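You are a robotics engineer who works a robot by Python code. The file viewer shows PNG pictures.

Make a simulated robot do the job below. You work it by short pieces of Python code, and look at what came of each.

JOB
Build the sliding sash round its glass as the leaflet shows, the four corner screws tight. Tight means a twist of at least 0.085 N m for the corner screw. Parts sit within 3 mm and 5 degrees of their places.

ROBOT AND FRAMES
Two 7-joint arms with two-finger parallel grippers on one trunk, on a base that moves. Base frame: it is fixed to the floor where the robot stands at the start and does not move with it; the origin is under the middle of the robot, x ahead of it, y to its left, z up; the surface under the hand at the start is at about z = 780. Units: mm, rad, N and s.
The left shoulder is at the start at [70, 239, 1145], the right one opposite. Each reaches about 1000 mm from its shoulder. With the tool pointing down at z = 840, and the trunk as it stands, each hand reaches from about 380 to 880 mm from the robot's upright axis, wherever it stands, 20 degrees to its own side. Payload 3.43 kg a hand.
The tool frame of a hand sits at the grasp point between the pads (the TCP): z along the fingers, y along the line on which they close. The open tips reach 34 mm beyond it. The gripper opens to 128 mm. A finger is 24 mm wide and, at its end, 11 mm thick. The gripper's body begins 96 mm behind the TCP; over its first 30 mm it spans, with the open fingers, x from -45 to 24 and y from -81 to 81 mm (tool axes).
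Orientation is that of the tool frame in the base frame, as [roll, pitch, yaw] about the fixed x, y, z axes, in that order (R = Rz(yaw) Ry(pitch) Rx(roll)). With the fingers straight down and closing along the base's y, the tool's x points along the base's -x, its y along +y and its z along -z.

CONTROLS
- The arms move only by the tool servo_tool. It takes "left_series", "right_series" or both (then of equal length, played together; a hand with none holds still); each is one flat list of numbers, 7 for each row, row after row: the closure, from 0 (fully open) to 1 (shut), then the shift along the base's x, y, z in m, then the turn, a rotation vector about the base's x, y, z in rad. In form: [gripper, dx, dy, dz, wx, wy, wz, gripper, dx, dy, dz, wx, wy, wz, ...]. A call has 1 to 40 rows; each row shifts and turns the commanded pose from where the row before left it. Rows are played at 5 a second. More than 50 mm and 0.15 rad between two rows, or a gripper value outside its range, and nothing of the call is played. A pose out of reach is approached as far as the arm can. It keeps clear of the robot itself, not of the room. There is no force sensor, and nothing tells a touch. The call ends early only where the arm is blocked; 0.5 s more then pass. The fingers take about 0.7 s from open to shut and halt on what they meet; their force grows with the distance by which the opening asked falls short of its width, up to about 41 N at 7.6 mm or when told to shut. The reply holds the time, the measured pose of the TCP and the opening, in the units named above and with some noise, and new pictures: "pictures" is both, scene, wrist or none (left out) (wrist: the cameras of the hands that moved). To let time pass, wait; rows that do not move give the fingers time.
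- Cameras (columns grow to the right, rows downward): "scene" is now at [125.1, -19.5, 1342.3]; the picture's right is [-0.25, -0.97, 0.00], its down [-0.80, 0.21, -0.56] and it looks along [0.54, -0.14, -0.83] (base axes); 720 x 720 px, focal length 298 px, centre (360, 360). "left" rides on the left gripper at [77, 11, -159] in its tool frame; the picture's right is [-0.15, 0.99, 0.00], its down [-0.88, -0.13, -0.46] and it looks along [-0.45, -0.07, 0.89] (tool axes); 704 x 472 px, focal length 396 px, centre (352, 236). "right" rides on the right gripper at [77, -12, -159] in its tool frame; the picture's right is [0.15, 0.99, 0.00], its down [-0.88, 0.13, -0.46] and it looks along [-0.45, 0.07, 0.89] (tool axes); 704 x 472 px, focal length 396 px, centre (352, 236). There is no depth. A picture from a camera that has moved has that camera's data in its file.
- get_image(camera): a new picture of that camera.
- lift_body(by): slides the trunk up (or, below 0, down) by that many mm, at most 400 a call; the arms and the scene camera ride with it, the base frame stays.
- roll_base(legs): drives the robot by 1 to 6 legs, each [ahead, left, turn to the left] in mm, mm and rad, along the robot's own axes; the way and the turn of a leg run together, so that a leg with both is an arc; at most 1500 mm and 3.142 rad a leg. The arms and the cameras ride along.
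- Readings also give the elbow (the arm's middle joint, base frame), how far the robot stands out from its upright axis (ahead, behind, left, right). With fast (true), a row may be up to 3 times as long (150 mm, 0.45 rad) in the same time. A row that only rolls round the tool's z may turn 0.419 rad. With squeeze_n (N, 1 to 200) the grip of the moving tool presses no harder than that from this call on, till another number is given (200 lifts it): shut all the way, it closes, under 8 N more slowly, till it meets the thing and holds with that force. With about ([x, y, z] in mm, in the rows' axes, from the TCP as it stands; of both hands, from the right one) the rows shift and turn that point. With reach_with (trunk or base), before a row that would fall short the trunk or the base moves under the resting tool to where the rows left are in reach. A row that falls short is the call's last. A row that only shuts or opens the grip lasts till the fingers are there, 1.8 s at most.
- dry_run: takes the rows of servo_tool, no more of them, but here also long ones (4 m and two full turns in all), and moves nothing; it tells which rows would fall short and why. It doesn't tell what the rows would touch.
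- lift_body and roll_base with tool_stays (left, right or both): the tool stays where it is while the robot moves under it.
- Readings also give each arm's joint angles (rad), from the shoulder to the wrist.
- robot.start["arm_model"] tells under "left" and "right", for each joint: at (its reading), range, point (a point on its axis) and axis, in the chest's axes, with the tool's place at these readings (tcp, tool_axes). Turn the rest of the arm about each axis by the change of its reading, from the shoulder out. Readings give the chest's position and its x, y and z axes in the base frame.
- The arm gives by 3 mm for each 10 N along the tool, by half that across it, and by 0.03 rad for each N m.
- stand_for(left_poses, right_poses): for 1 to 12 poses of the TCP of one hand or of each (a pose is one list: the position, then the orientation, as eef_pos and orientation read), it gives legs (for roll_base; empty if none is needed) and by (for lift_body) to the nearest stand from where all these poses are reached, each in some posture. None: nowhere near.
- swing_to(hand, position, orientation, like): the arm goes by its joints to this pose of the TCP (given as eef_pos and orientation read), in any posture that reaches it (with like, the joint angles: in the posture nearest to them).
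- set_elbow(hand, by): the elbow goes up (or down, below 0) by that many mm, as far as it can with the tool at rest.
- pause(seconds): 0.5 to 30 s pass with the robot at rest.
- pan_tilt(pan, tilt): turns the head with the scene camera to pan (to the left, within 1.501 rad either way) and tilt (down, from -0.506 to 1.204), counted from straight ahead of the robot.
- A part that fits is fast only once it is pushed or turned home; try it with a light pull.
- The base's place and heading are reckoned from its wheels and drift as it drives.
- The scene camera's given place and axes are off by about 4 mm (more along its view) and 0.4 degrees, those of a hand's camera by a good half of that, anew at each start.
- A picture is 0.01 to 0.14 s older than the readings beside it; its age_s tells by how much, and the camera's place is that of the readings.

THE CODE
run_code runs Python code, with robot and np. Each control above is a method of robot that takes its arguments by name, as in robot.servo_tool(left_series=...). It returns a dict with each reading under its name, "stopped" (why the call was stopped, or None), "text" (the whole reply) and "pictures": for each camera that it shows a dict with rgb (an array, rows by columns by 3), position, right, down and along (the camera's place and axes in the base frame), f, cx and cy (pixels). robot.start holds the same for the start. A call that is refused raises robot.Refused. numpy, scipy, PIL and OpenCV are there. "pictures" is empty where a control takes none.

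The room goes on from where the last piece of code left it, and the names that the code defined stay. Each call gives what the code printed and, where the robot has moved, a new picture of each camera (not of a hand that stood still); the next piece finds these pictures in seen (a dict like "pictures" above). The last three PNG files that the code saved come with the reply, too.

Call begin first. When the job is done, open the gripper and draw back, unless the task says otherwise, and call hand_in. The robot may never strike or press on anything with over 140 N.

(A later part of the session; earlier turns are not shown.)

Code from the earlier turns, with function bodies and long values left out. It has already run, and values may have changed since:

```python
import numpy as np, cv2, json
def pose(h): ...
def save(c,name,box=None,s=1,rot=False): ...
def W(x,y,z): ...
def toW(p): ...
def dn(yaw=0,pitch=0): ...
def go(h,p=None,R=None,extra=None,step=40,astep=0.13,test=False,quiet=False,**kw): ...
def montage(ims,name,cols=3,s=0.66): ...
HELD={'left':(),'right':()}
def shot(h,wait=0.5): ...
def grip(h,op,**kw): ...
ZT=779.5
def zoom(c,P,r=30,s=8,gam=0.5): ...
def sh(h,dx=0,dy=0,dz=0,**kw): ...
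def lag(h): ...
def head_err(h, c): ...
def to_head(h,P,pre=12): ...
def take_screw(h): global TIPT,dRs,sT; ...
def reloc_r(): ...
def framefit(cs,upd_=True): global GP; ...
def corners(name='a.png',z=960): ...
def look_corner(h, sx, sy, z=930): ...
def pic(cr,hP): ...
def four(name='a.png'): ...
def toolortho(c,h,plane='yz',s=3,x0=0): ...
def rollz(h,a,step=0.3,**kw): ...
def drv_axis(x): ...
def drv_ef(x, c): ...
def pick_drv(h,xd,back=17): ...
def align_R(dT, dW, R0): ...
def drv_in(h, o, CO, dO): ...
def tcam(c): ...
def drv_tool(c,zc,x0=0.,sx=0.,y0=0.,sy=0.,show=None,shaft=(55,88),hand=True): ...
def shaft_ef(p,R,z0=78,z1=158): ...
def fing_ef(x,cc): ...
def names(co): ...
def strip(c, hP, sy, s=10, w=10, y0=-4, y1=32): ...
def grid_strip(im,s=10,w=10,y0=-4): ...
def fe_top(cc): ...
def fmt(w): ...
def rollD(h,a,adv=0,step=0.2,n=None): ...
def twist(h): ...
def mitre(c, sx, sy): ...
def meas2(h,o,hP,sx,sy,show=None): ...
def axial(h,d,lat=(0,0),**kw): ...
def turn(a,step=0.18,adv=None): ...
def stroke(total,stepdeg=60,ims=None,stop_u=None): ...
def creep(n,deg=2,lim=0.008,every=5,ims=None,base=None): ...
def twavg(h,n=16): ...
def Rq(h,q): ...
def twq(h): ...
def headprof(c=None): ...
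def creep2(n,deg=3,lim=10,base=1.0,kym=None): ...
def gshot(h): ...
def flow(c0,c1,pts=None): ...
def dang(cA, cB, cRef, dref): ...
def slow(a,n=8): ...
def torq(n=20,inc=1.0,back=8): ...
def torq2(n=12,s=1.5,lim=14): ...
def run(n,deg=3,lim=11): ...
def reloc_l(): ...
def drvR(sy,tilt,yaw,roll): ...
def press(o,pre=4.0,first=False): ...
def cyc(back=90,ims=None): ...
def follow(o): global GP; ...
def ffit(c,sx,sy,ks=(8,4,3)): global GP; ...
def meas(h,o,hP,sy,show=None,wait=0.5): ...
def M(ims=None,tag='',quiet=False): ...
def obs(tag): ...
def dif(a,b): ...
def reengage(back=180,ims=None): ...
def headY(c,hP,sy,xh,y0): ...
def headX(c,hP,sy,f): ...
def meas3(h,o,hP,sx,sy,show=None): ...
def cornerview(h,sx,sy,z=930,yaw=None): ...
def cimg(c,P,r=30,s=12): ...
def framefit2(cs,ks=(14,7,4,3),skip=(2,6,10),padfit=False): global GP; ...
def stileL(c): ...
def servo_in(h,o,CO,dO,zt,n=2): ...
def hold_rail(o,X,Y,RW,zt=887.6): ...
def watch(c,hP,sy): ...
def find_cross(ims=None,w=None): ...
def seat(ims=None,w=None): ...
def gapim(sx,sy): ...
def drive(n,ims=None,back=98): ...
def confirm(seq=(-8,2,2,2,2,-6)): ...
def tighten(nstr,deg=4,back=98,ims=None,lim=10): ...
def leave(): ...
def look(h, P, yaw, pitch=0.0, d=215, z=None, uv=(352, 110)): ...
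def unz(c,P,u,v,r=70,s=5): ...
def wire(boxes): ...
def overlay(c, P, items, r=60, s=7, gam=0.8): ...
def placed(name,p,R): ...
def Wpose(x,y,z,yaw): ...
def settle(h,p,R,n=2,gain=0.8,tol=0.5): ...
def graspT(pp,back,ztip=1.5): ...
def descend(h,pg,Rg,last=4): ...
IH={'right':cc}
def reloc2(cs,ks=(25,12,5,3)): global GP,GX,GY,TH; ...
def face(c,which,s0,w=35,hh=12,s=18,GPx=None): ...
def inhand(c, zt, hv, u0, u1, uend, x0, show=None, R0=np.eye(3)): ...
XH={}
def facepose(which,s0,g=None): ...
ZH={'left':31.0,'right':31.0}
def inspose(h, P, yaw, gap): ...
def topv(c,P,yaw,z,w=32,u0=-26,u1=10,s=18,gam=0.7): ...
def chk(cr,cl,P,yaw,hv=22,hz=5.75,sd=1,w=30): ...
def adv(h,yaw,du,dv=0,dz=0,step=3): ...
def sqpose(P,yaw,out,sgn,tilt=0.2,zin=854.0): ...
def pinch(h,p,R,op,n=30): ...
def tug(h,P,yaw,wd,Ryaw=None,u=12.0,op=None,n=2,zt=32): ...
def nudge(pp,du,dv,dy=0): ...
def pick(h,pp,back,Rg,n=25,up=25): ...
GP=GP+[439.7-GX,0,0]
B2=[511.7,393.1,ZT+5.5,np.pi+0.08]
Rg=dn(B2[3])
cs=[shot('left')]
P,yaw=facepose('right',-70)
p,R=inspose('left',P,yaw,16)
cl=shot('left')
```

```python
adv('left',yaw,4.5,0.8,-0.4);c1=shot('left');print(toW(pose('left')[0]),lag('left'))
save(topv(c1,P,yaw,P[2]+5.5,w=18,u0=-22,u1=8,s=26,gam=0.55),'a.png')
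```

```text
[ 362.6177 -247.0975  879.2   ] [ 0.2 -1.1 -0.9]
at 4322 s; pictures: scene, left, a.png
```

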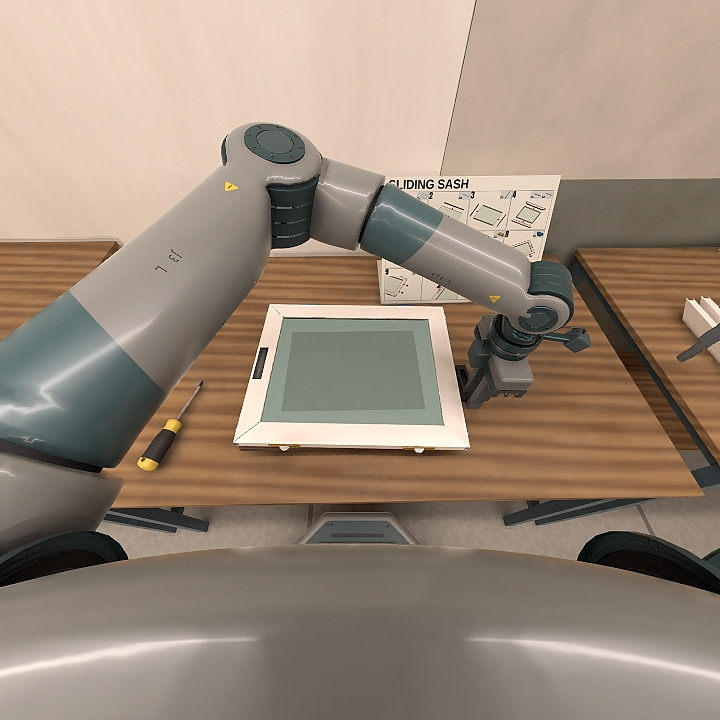

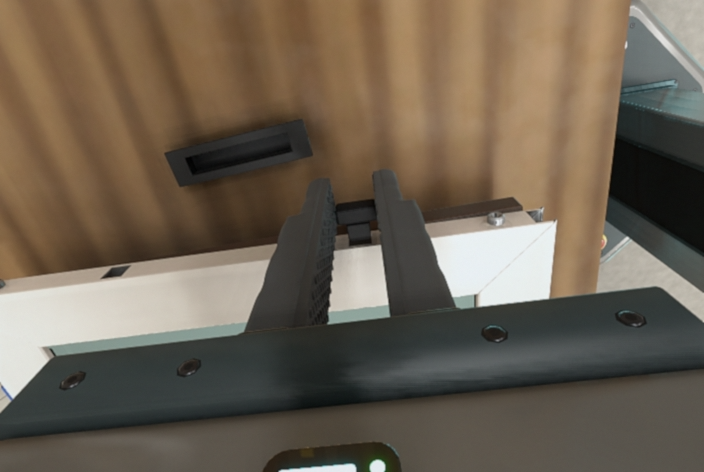

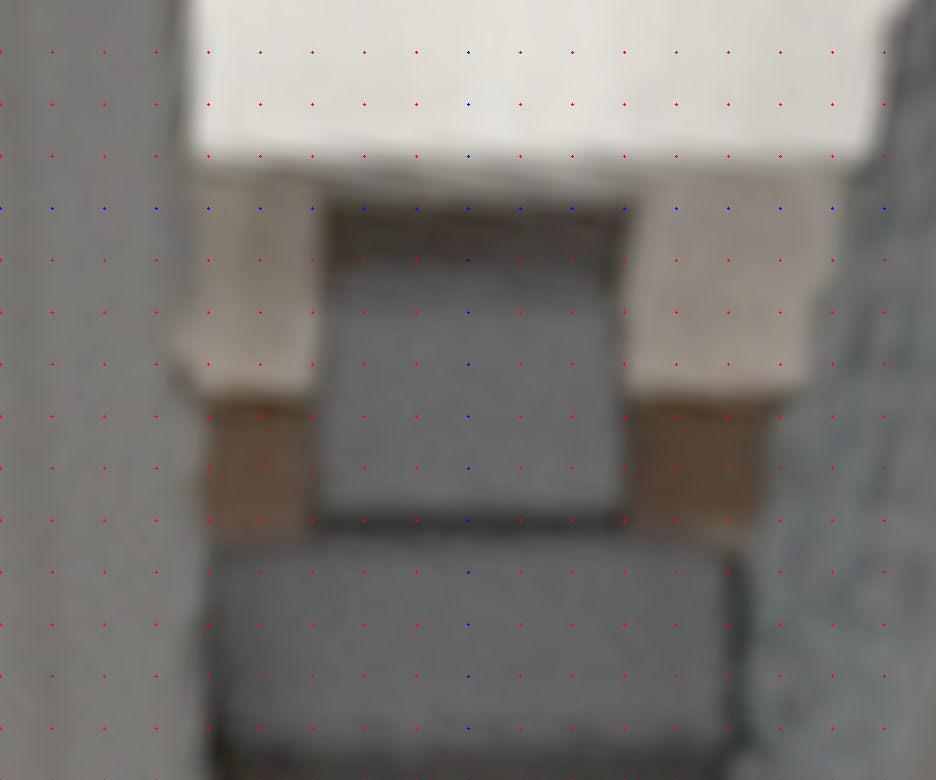

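```python
adv('left',yaw,0.5,-0.1,-0.7);adv('left',yaw,5.5,0,0,step=1.2);c1=shot('left');print(toW(pose('left')[0]),lag('left'))
save(topv(c1,P,yaw,P[2]+5.5,w=18,u0=-22,u1=8,s=26,gam=0.55),'a.png')
```

```text
[ 363.9172 -242.3973  877.9   ] [ 1.2 -2.4 -1.5]
at 4325 s; pictures: scene, left, a.png
```

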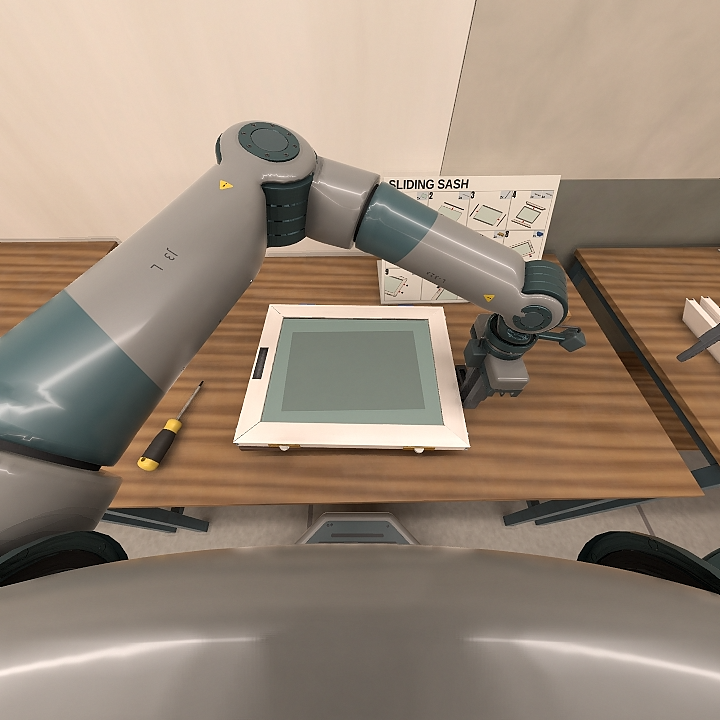

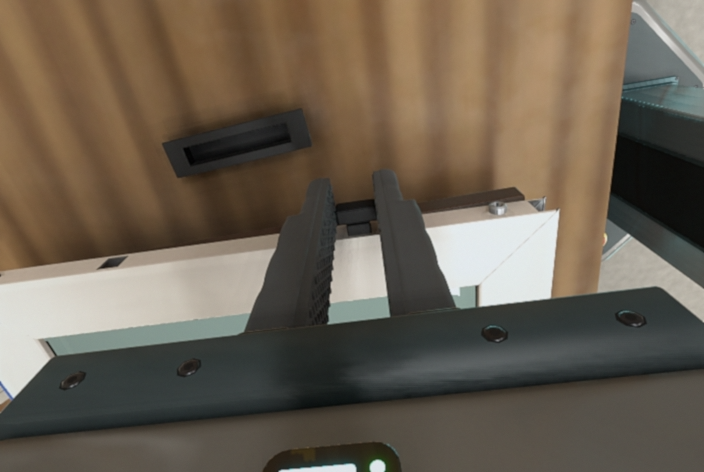

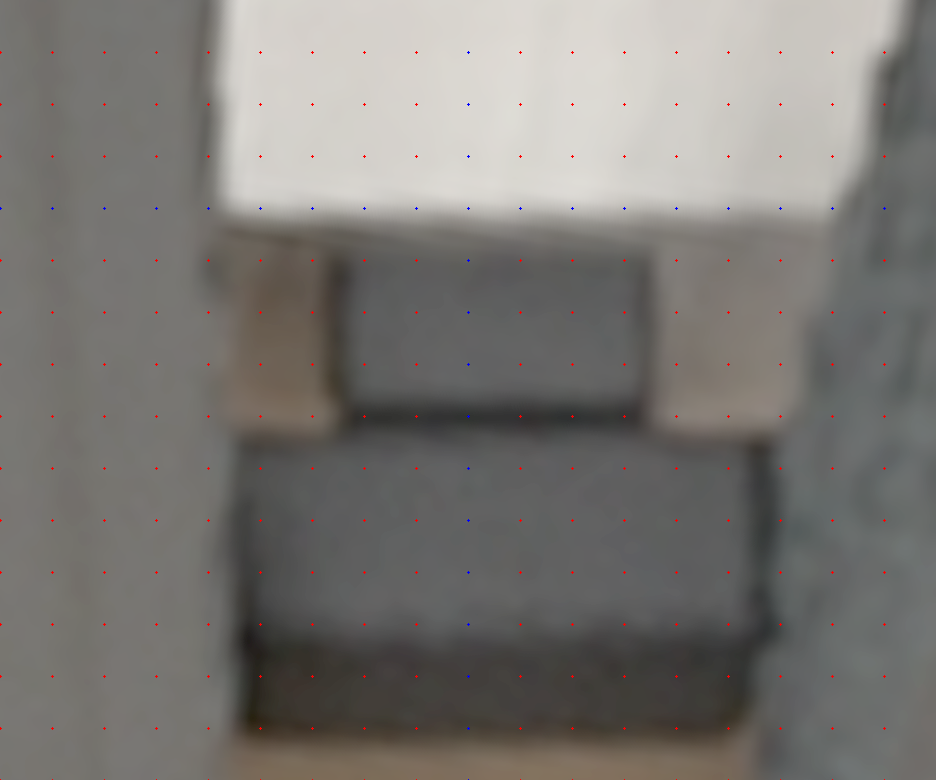

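```python
adv('left',yaw,8,0,0,step=1.5);c1=shot('left');print(toW(pose('left')[0]),lag('left'))
grip('left',34,squeeze_n=200);HELD['left']=();adv('left',yaw,-10,step=8);c2=shot('left')
montage([topv(c,P,yaw,P[2]+5.5,w=20,u0=-18,u1=8,s=18,gam=0.55) for c in (c1,c2)],'a.png',cols=2,s=1)
sh('left',0,0,45,quiet=True);grip('left',64)
p,R=sqpose(P,yaw,8,-1);print(toW(p))
go('left',p+W(0,0,38),R,extra=0);settle('left',p+W(0,0,25),R,n=1)
framefit2([shot('left'),c2],ks=(6,4,3),skip=())
```

```text
[ 364.4384 -234.6948  877.9   ] [ 1.5 -2.7 -1.5]
[ 363.705  -213.0984  883.1433]
left W [ 363.6 -213.1  920.2] err [-0.1  0.  -0.9] [-0.002 -0.002 -0.002] q [ 1.68 -0.29 -1.73  1.62 -1.42  1.56 -1.27] t 4333.4
left W [ 364.6 -215.6  910.4] err [ 0.9 -2.5  2.3] [ 0.003  0.002 -0.001]
fit [439.3332 -15.8252  -0.0276] +- [0.136 0.07  0.001] res 1.0 [(0, 0, 18), (0, 4, 17), (0, 8, 18), (0, 11, 14), (1, 0, 16), (1, 4, 19), (1, 8, 8)]
rel jig [-0.1598 -2.4015 -0.0276]
at 4335 s; pictures: scene, left, a.png
```

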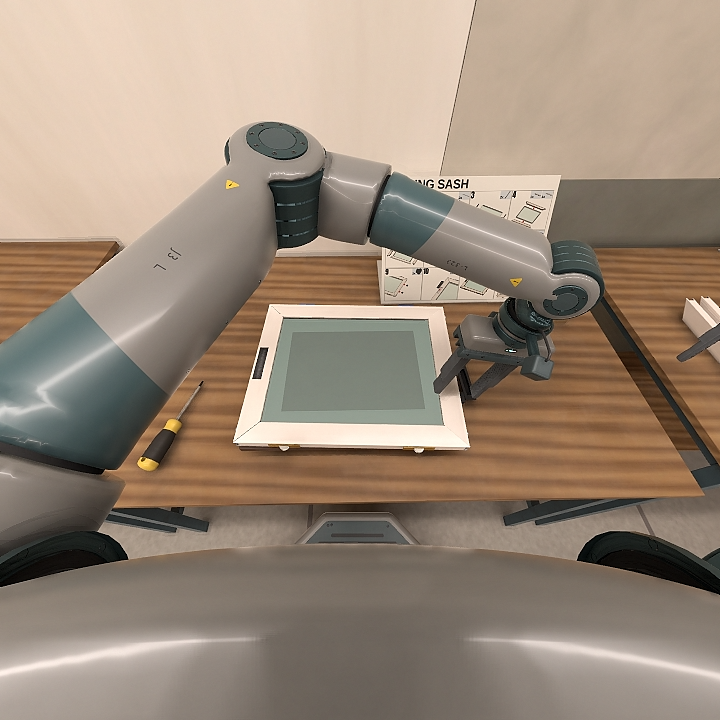

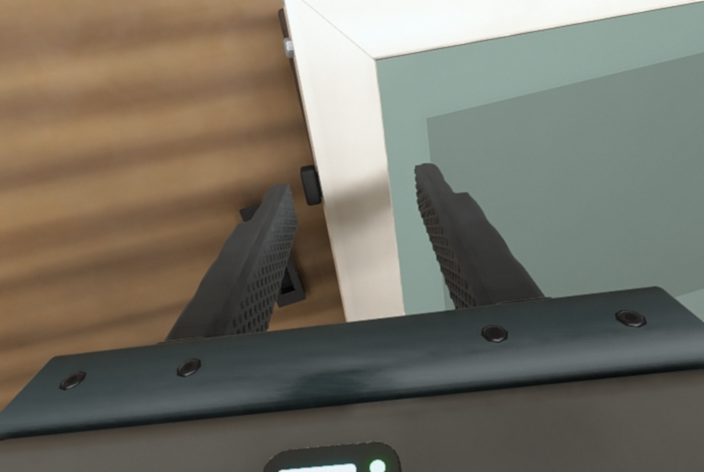

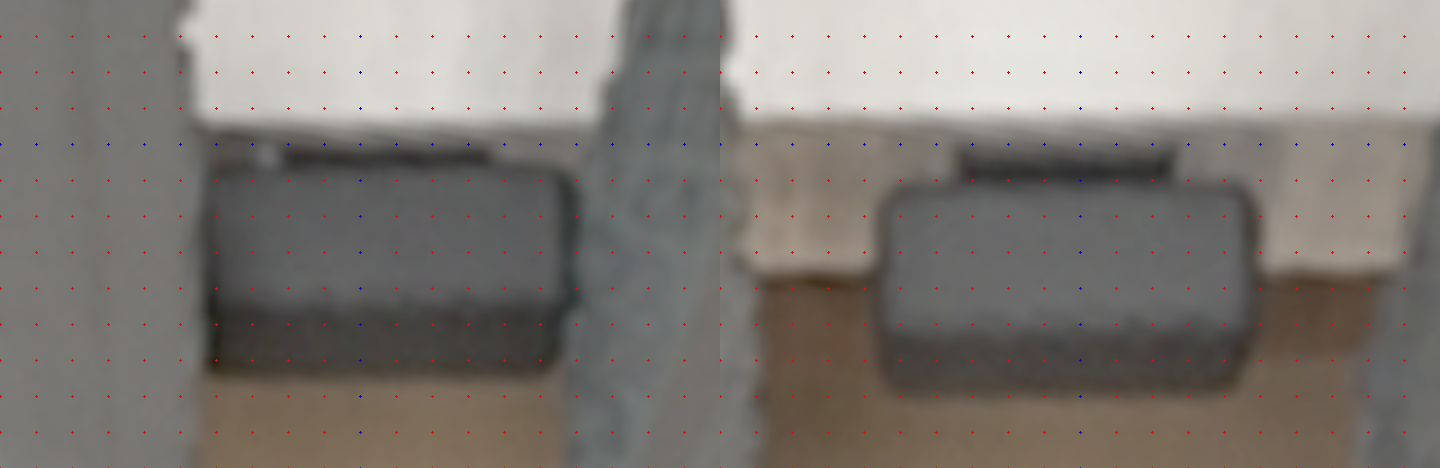

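```python
P,yaw=facepose('right',-70);p,R=sqpose(P,yaw,8.5,-1)
cc3=pinch('left',p,R,64)
montage([zoom(c,W(*P),r=60,s=4,gam=0.6) for c in cc3],'b.png',cols=3,s=1)
framefit2([cc3[2]],ks=(6,4,3),skip=());P,yaw=facepose('right',-70)
tug('left',P,yaw,21.5,u=14)
```

```text
left W [ 362.9 -215.2  886.2] err [-0.9 -0.3 -0.9] [ 0.002  0.004 -0.003]
left down [ 363.2 -214.8  882.9] err [-0.6  0.1 -0.2] [ 0.002  0.004 -0.003]
open 49.1 49.1 [ 363.6727 -212.6242  884.6   ] [0.4 1.5 0.2]
fit [439.9519 -14.9999  -0.0378] +- [0.122 0.11  0.001] res 0.36 [(0, 0, 18), (0, 4, 16), (0, 8, 18), (0, 11, 16)]
rel jig [ 0.4589 -1.5762 -0.0378]
left W [ 362.2 -243.1  880.1] err [ 0.9 -2.  -0.4] [-0.004 -0.001 -0.002]
held 21.6 [-0.8 -2.1 -0.8]
21.7 [-0.7  0.6 -0.9]
21.9 [ 1.   1.  -1.8]
at 4363 s; pictures: scene, left, b.png, a.png
```

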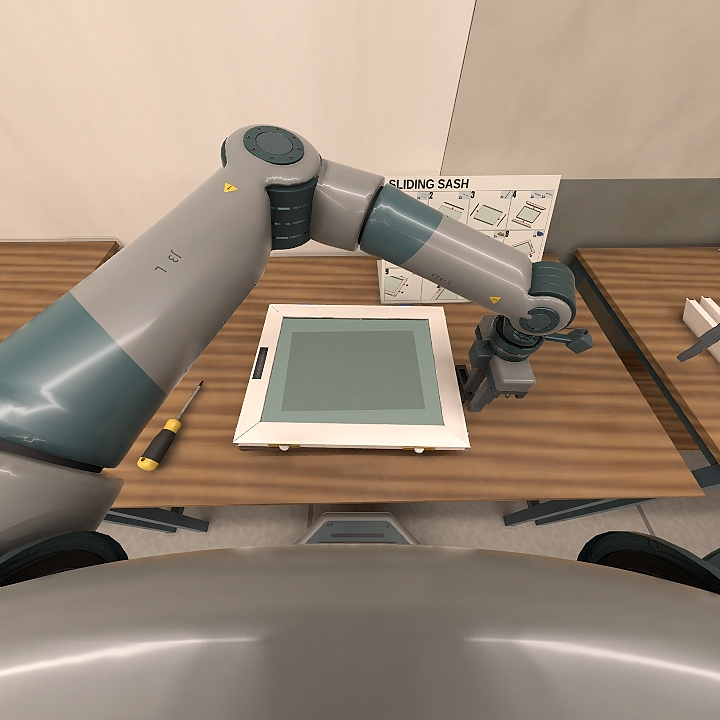

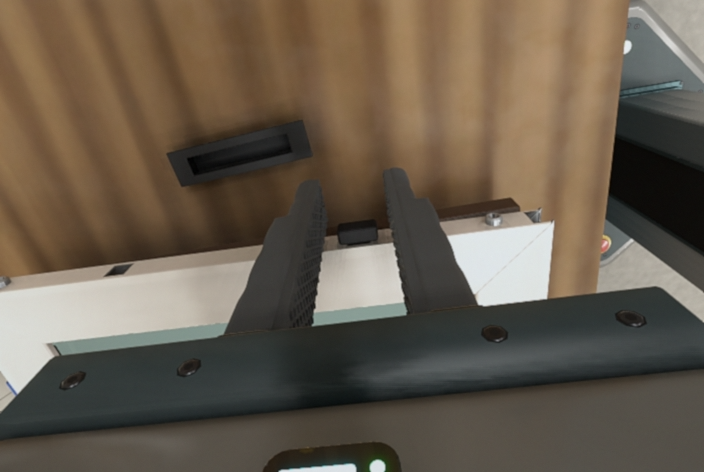

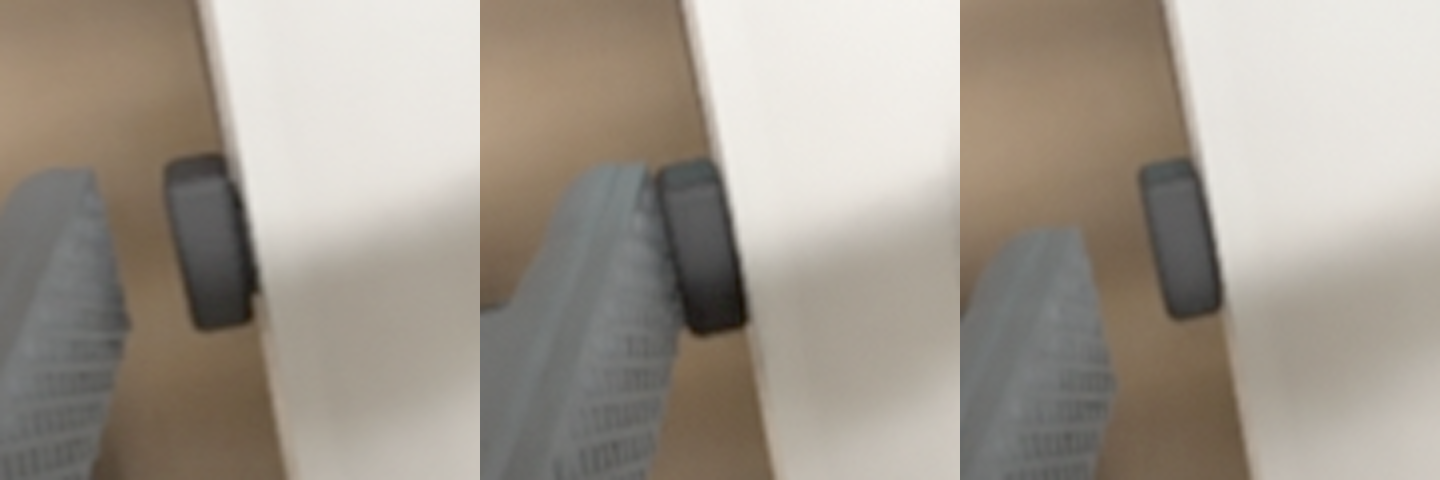

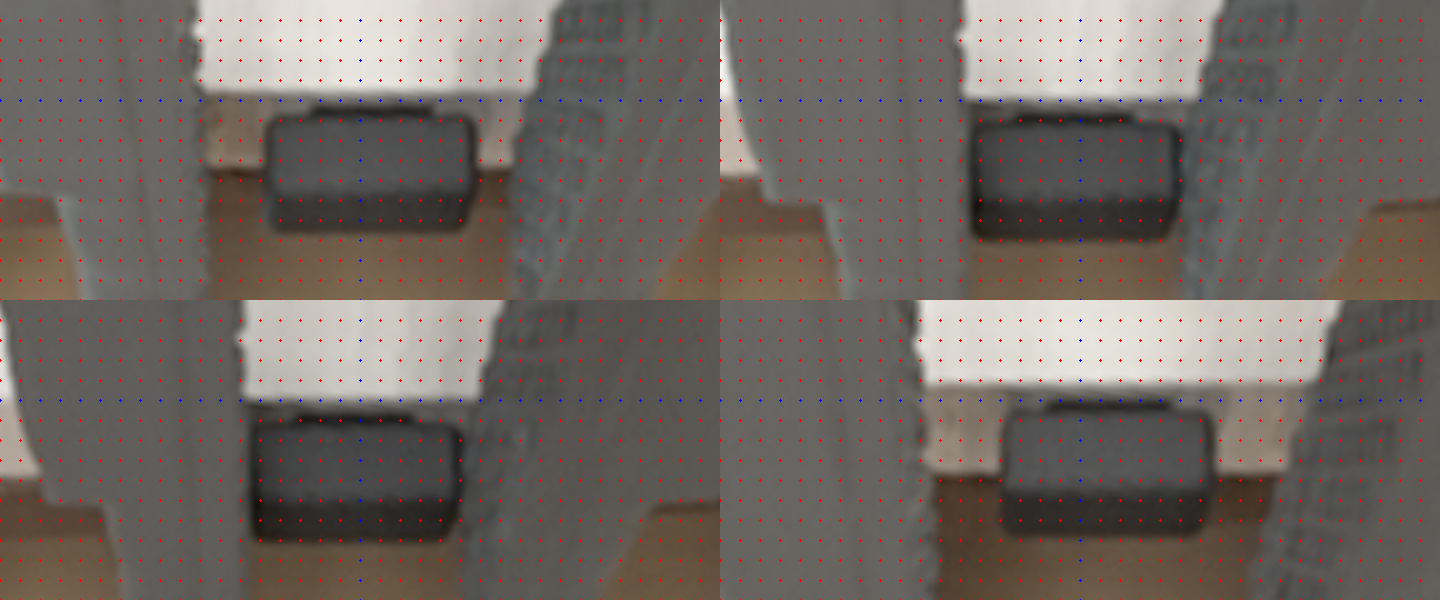

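```python
sh('left',0,0,70,quiet=True);grip('left',34)
B1=[650.1,8.7,ZT+5.5,np.pi-0.06]
Rg=dn(B1[3]);pg=graspT(B1,12.3)
go('left',pg+W(0,0,120),Rg,extra=0,quiet=True);go('left',pg+W(0,0,25),Rg,extra=0,quiet=True,step=25);settle('left',pg+W(0,0,22),Rg)
c=shot('left');p,R=Wpose(*B1)
save(overlay(c,p,[(placed('bumper',p,R),(255,0,0))],r=45,s=10,gam=0.6),'a.png')
```

```text
left W [662.9   9.5 837.5] err [ 0.5  1.5 -0.2] [ 0.001 -0.003 -0.003]
at 4372 s; pictures: scene, left, a.png
```

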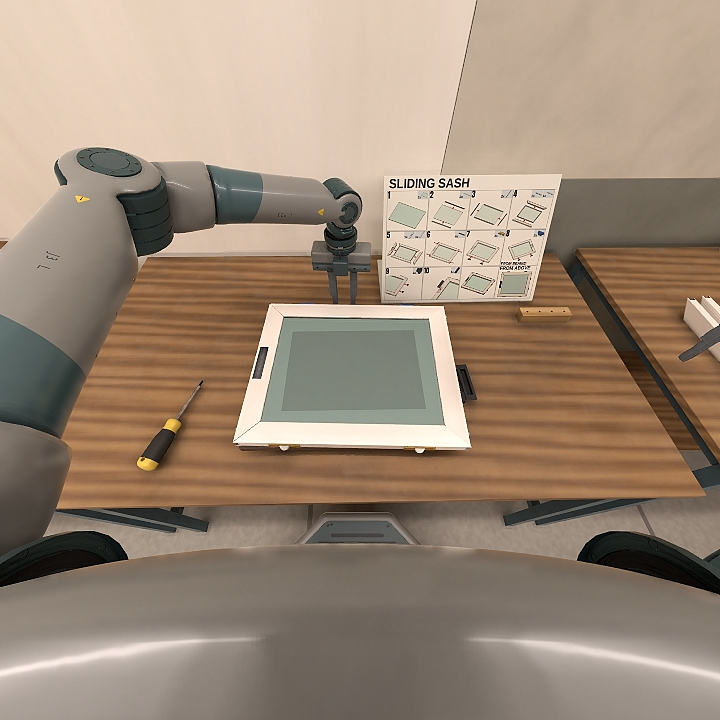

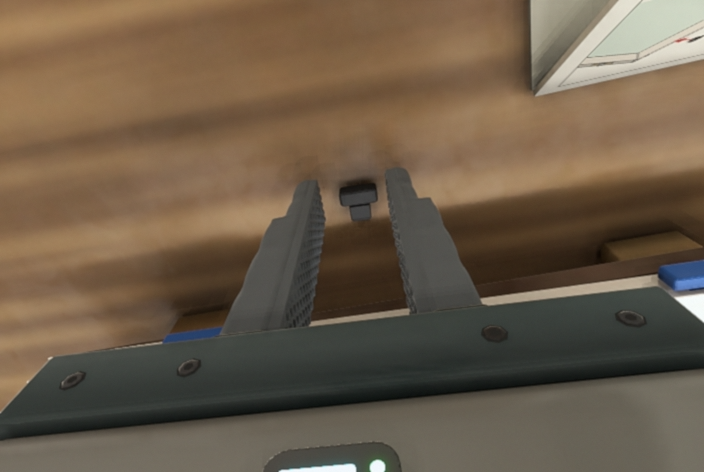

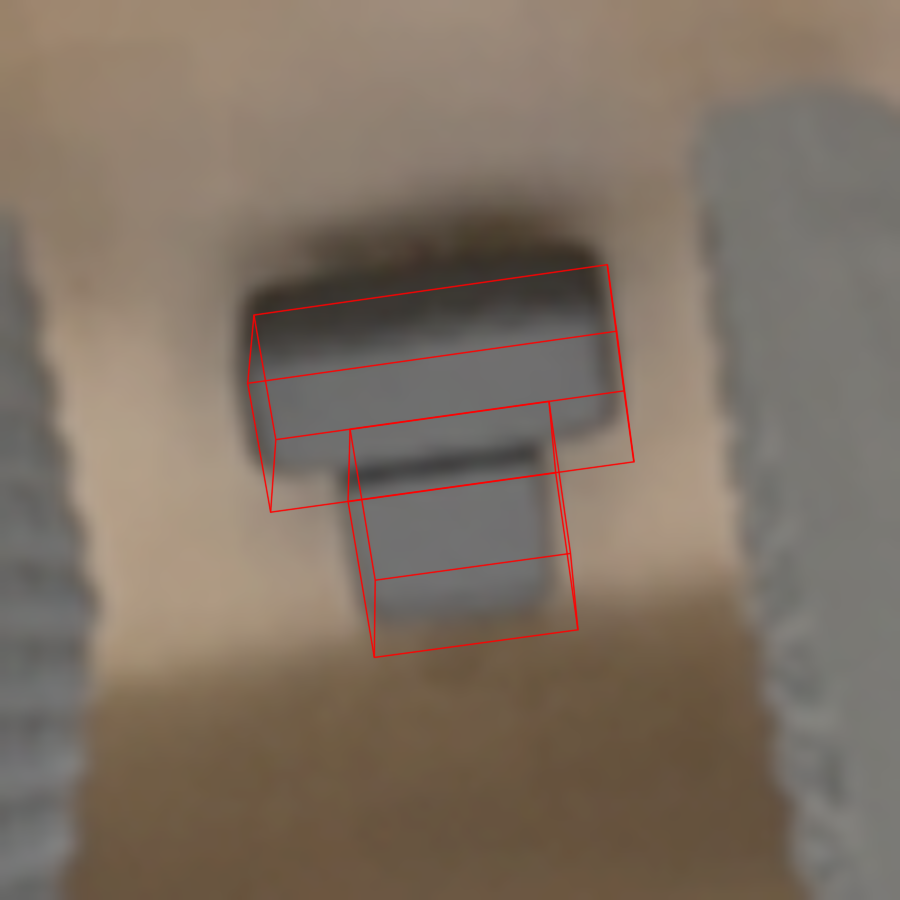

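```python
nudge(B1,-1.6,-0.3)
pick('left',B1,12.3,Rg,n=20)
XH['left']=inhand(IH['left'],ZH['left']-5.5,6,1,8,9.2,[-12.3,0,0])
```

```text
left W [664.3   8.1 821.1] err [ 0.3 -0.1  1.4] [-0.007 -0.002 -0.001]
left down [664.5   7.3 814.8] err [ 0.5 -0.9 -0.9] [-0.007 -0.002 -0.001]
21.1
21.1 [664.2262   6.3257 814.9   ] [np.float64(814.8), np.float64(814.9), np.float64(814.9)]
ZH 29.866666666666674
fit [-13.8031  -0.2191  -0.0035   5.5351] +- [0.095 0.123 0.024 0.059] res 0.02 [(0, 0, 20), (0, 1, 20), (0, 2, 20)]
at 4379 s; pictures: scene, left, a.png
```

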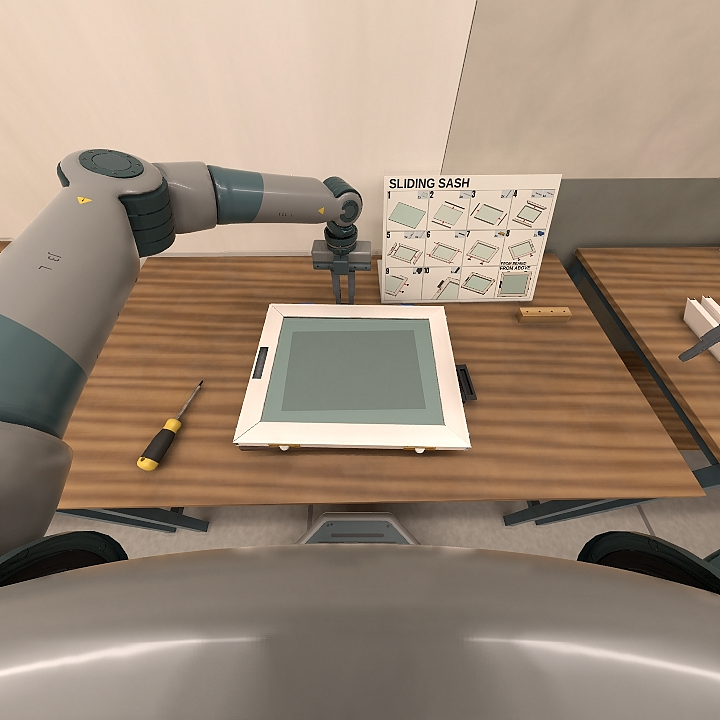

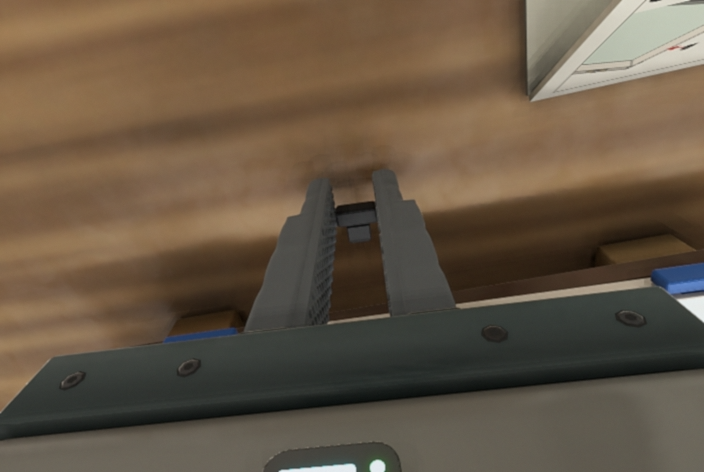

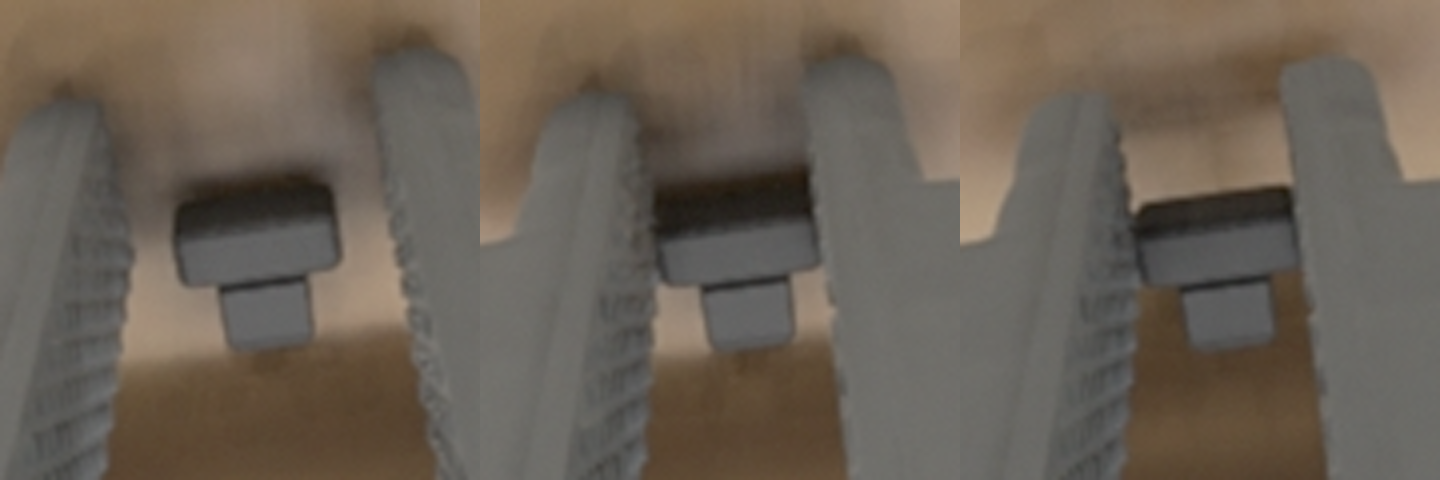

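```python
ZH['left']=30.0;HELD['left']=([[x,y,z] for x in (-25,-2) for y in (-13,13) for z in (22,37)],)
sh('left',0,0,110,quiet=True)
go('left',W(470,-200,940),dn(np.pi/2,0.1),extra=0,quiet=True);cs=[shot('left')]
framefit2(cs,ks=(8,4,3),skip=())
P,yaw=facepose('right',70);p,R=inspose('left',P,yaw,16);print(toW(p))
go('left',p+W(0,0,45),R,extra=0,quiet=True);go('left',p,R,step=12,extra=0);settle('left',p,R,n=3)
cl=shot('left');save(topv(cl,P,yaw,P[2]+5.5,w=18,u0=-26,u1=8,s=26,gam=0.55),'a.png')
```

```text
fit [441.535  -15.8503  -0.0355] +- [0.153 0.055 0.001] res 0.28 [(0, 0, 28), (0, 1, 11), (0, 3, 10), (0, 4, 30), (0, 8, 24)]
rel jig [ 2.0421 -2.4266 -0.0355]
[ 502.7113 -257.8776  878.4592]
left W [ 501.7 -259.6  877.4] err [-1.1 -1.7 -1.1] [0.001 0.003 0.001] q [ 1.6  -0.28 -1.78  1.22 -1.47  1.38 -0.11] t 4385.6
left W [ 501.3 -257.2  879.3] err [-1.4  0.7  0.8] [0.002 0.008 0.   ]
at 4389 s; pictures: scene, left, a.png
```

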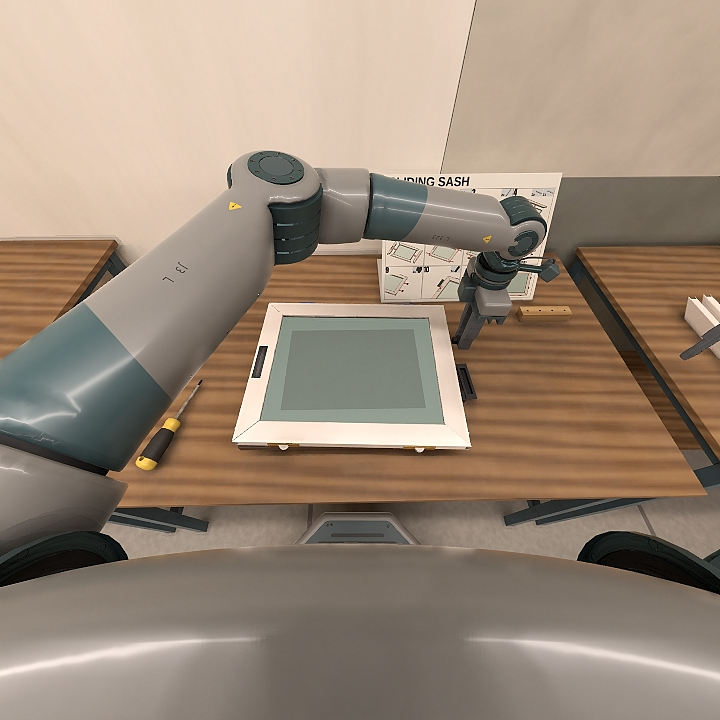

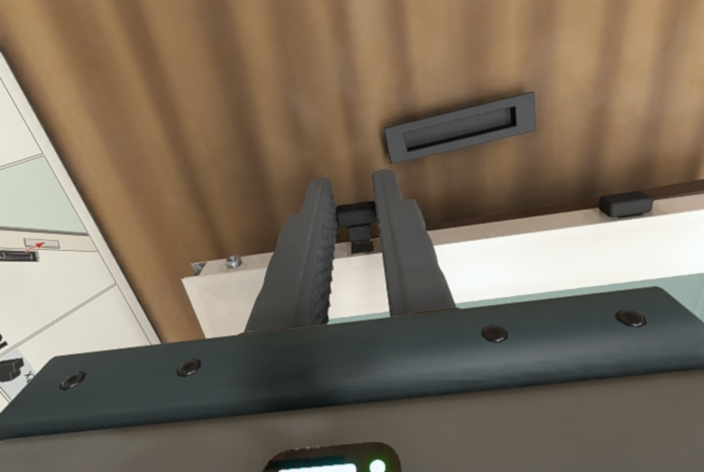

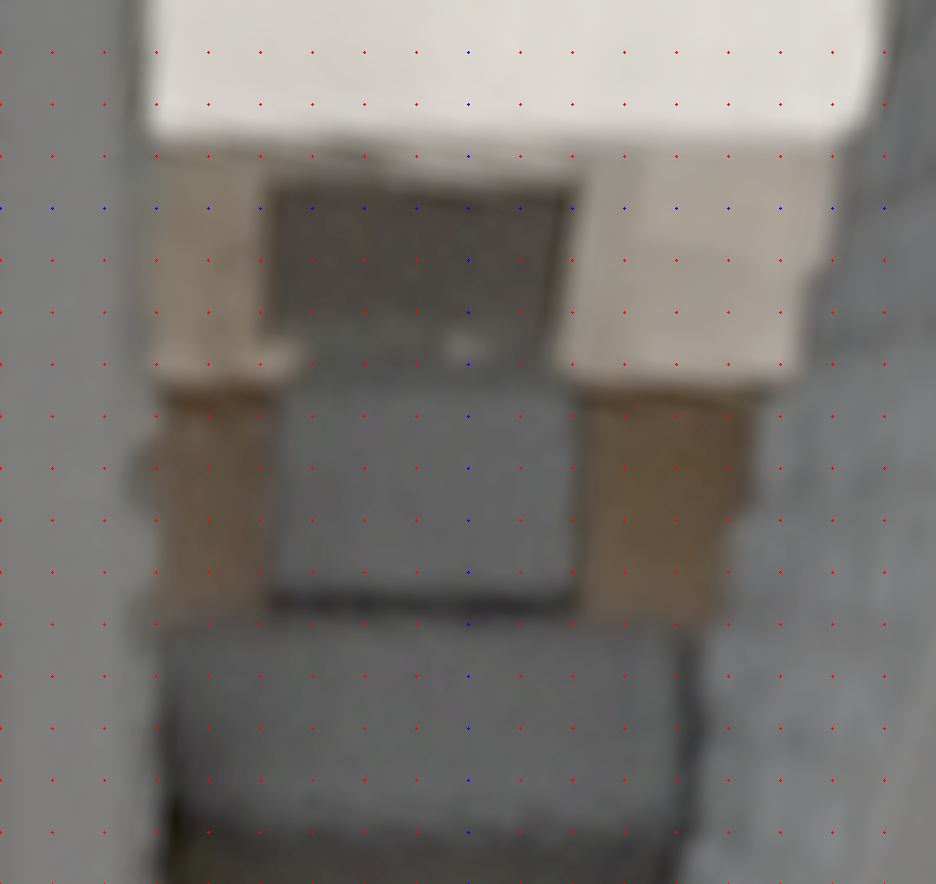

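```python
adv('left',yaw,4,0.25,-0.7);c1=shot('left');print(toW(pose('left')[0]),lag('left'))
save(topv(c1,P,yaw,P[2]+5.5,w=18,u0=-22,u1=8,s=26,gam=0.55),'a.png')
```

```text
[ 503.0646 -253.1003  878.    ] [ 0.1 -1.5 -1.3]
at 4390 s; pictures: scene, left, a.png
```

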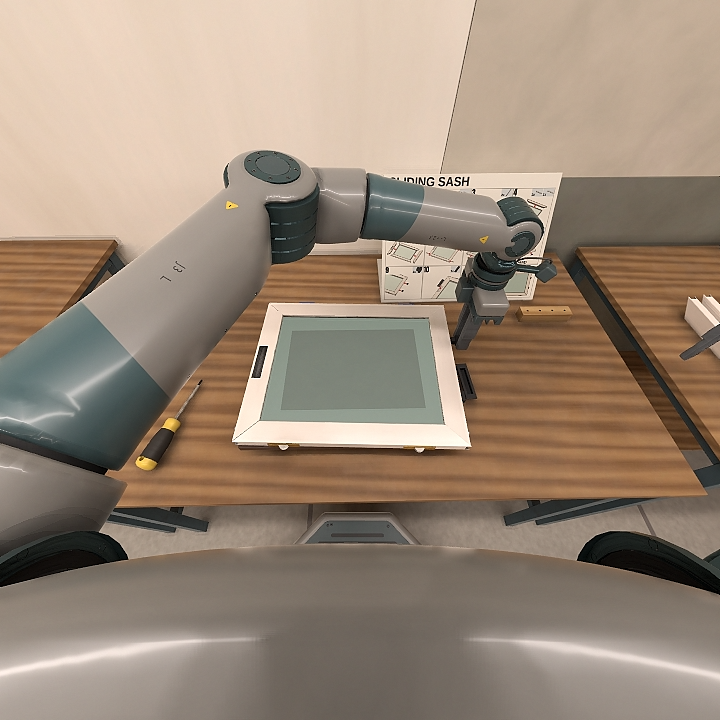

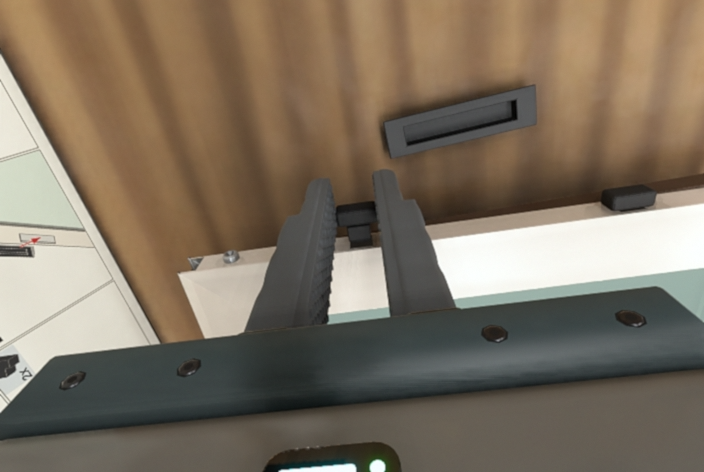

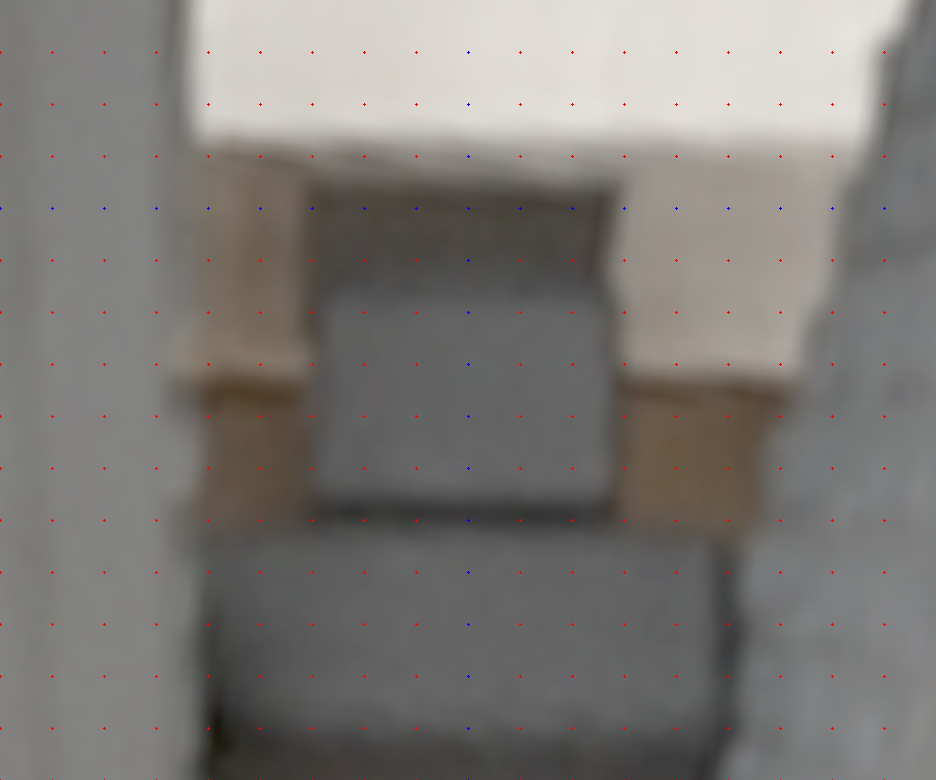

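```python
adv('left',yaw,6.5,0.1,0,step=1.2);c1=shot('left');print(toW(pose('left')[0]),lag('left'))
save(topv(c1,P,yaw,P[2]+5.5,w=18,u0=-22,u1=8,s=26,gam=0.55),'a.png')
```

```text
[ 503.0883 -245.9198  877.    ] [-0.1 -0.8 -2.3]
at 4392 s; pictures: scene, left, a.png
```

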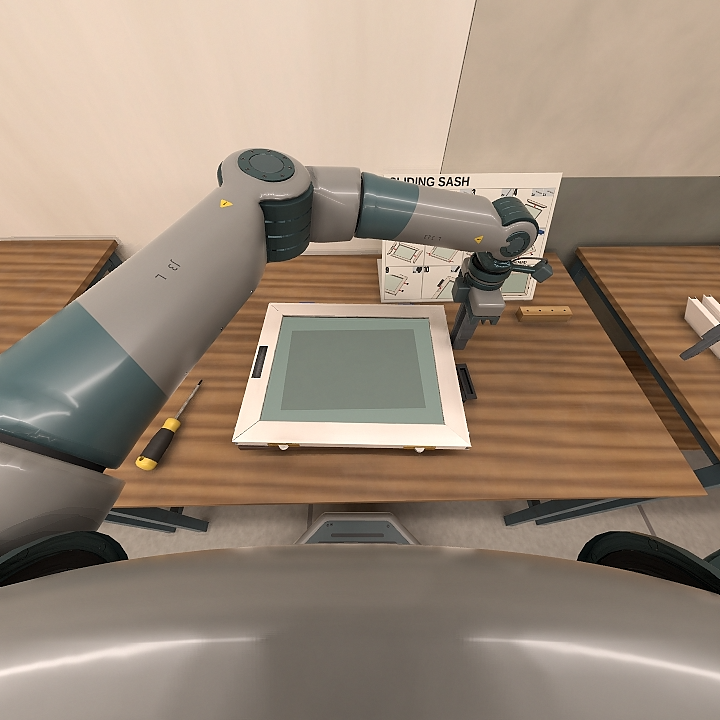

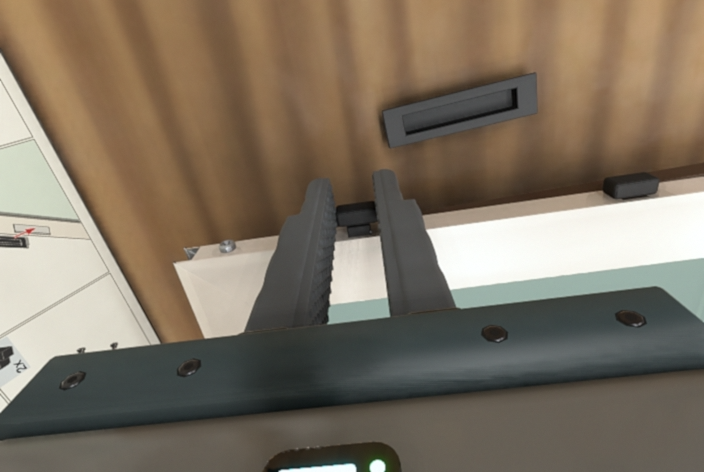

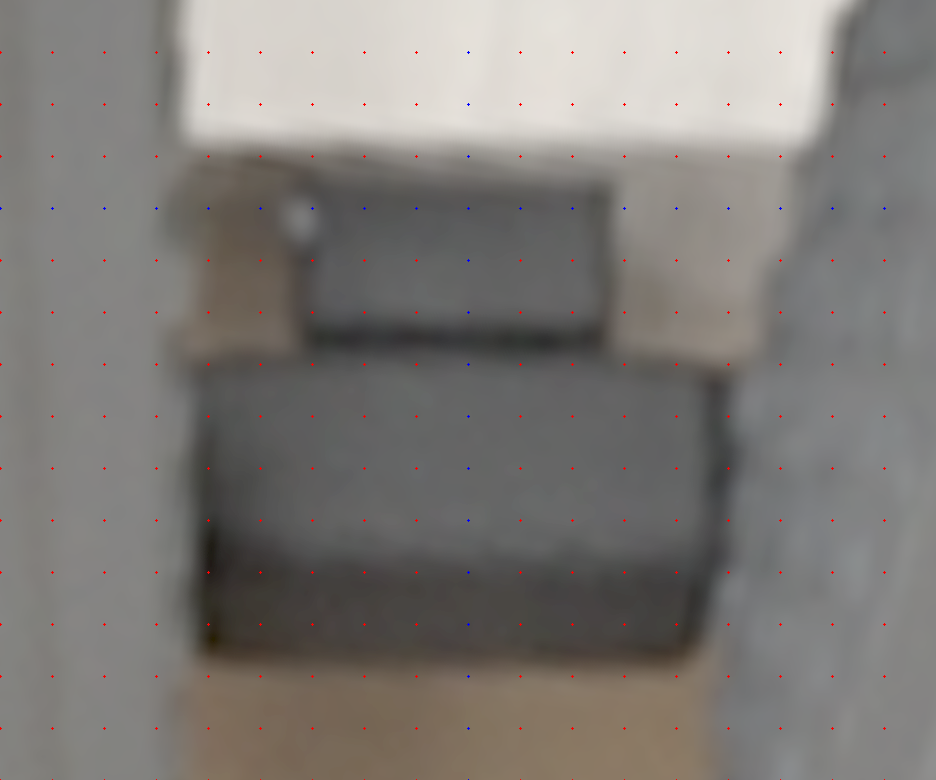

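```python
adv('left',yaw,8,0,0.3,step=1.5);c1=shot('left');print(toW(pose('left')[0]),lag('left'))
grip('left',34,squeeze_n=200);HELD['left']=();adv('left',yaw,-10,step=8);c2=shot('left')
montage([topv(c,P,yaw,P[2]+5.5,w=20,u0=-18,u1=8,s=18,gam=0.55) for c in (c1,c2)],'c.png',cols=2,s=1)
sh('left',0,0,45,quiet=True);grip('left',64)
p,R=sqpose(P,yaw,8,-1);print(toW(p))
go('left',p+W(0,0,38),R,extra=0);settle('left',p+W(0,0,25),R,n=1)
g0=GP.copy();framefit2([shot('left'),c2],ks=(6,4,3),skip=())
P2,yaw=facepose('right',70);assert np.linalg.norm(P2-P)<3.5,P2-P
P=P2;p,R=sqpose(P,yaw,8.5,-1)
cc3=pinch('left',p,R,64)
montage([zoom(c,W(*P),r=60,s=4,gam=0.6) for c in cc3],'b.png',cols=3,s=1)
```

```text
[ 502.9439 -240.7247  877.8   ] [-0.5 -3.6 -1.8]
[ 504.3603 -219.0033  883.1433]
left W [ 503.1 -220.2  918.7] err [-1.2 -1.2 -2.4] [ 0.004 -0.004 -0.003] q [ 1.66 -0.29 -1.75  1.21 -1.44  1.61 -1.68] t 4400.5
left W [ 504.9 -217.9  911. ] err [0.5 1.1 2.9] [-0.004  0.    -0.003]
fit [440.2884 -14.7288  -0.0388] +- [0.22  0.058 0.001] res 0.46 [(0, 0, 17), (0, 1, 9), (0, 4, 17), (0, 8, 17), (1, 0, 17), (1, 4, 15), (1, 8, 18)]
rel jig [ 0.7954 -1.3052 -0.0388]
left W [ 502.1 -218.5  886.9] err [-0.3 -0.1 -0.2] [-0.004  0.     0.001]
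left down [ 501.3 -217.9  883.4] err [-1.1  0.4  0.3] [-0.004  0.     0.001]
open 49.6 49.6 [ 501.5903 -217.8639  883.3   ] [-1.4 -0.2 -2.1]
at 4414 s; pictures: scene, left, c.png, b.png
```

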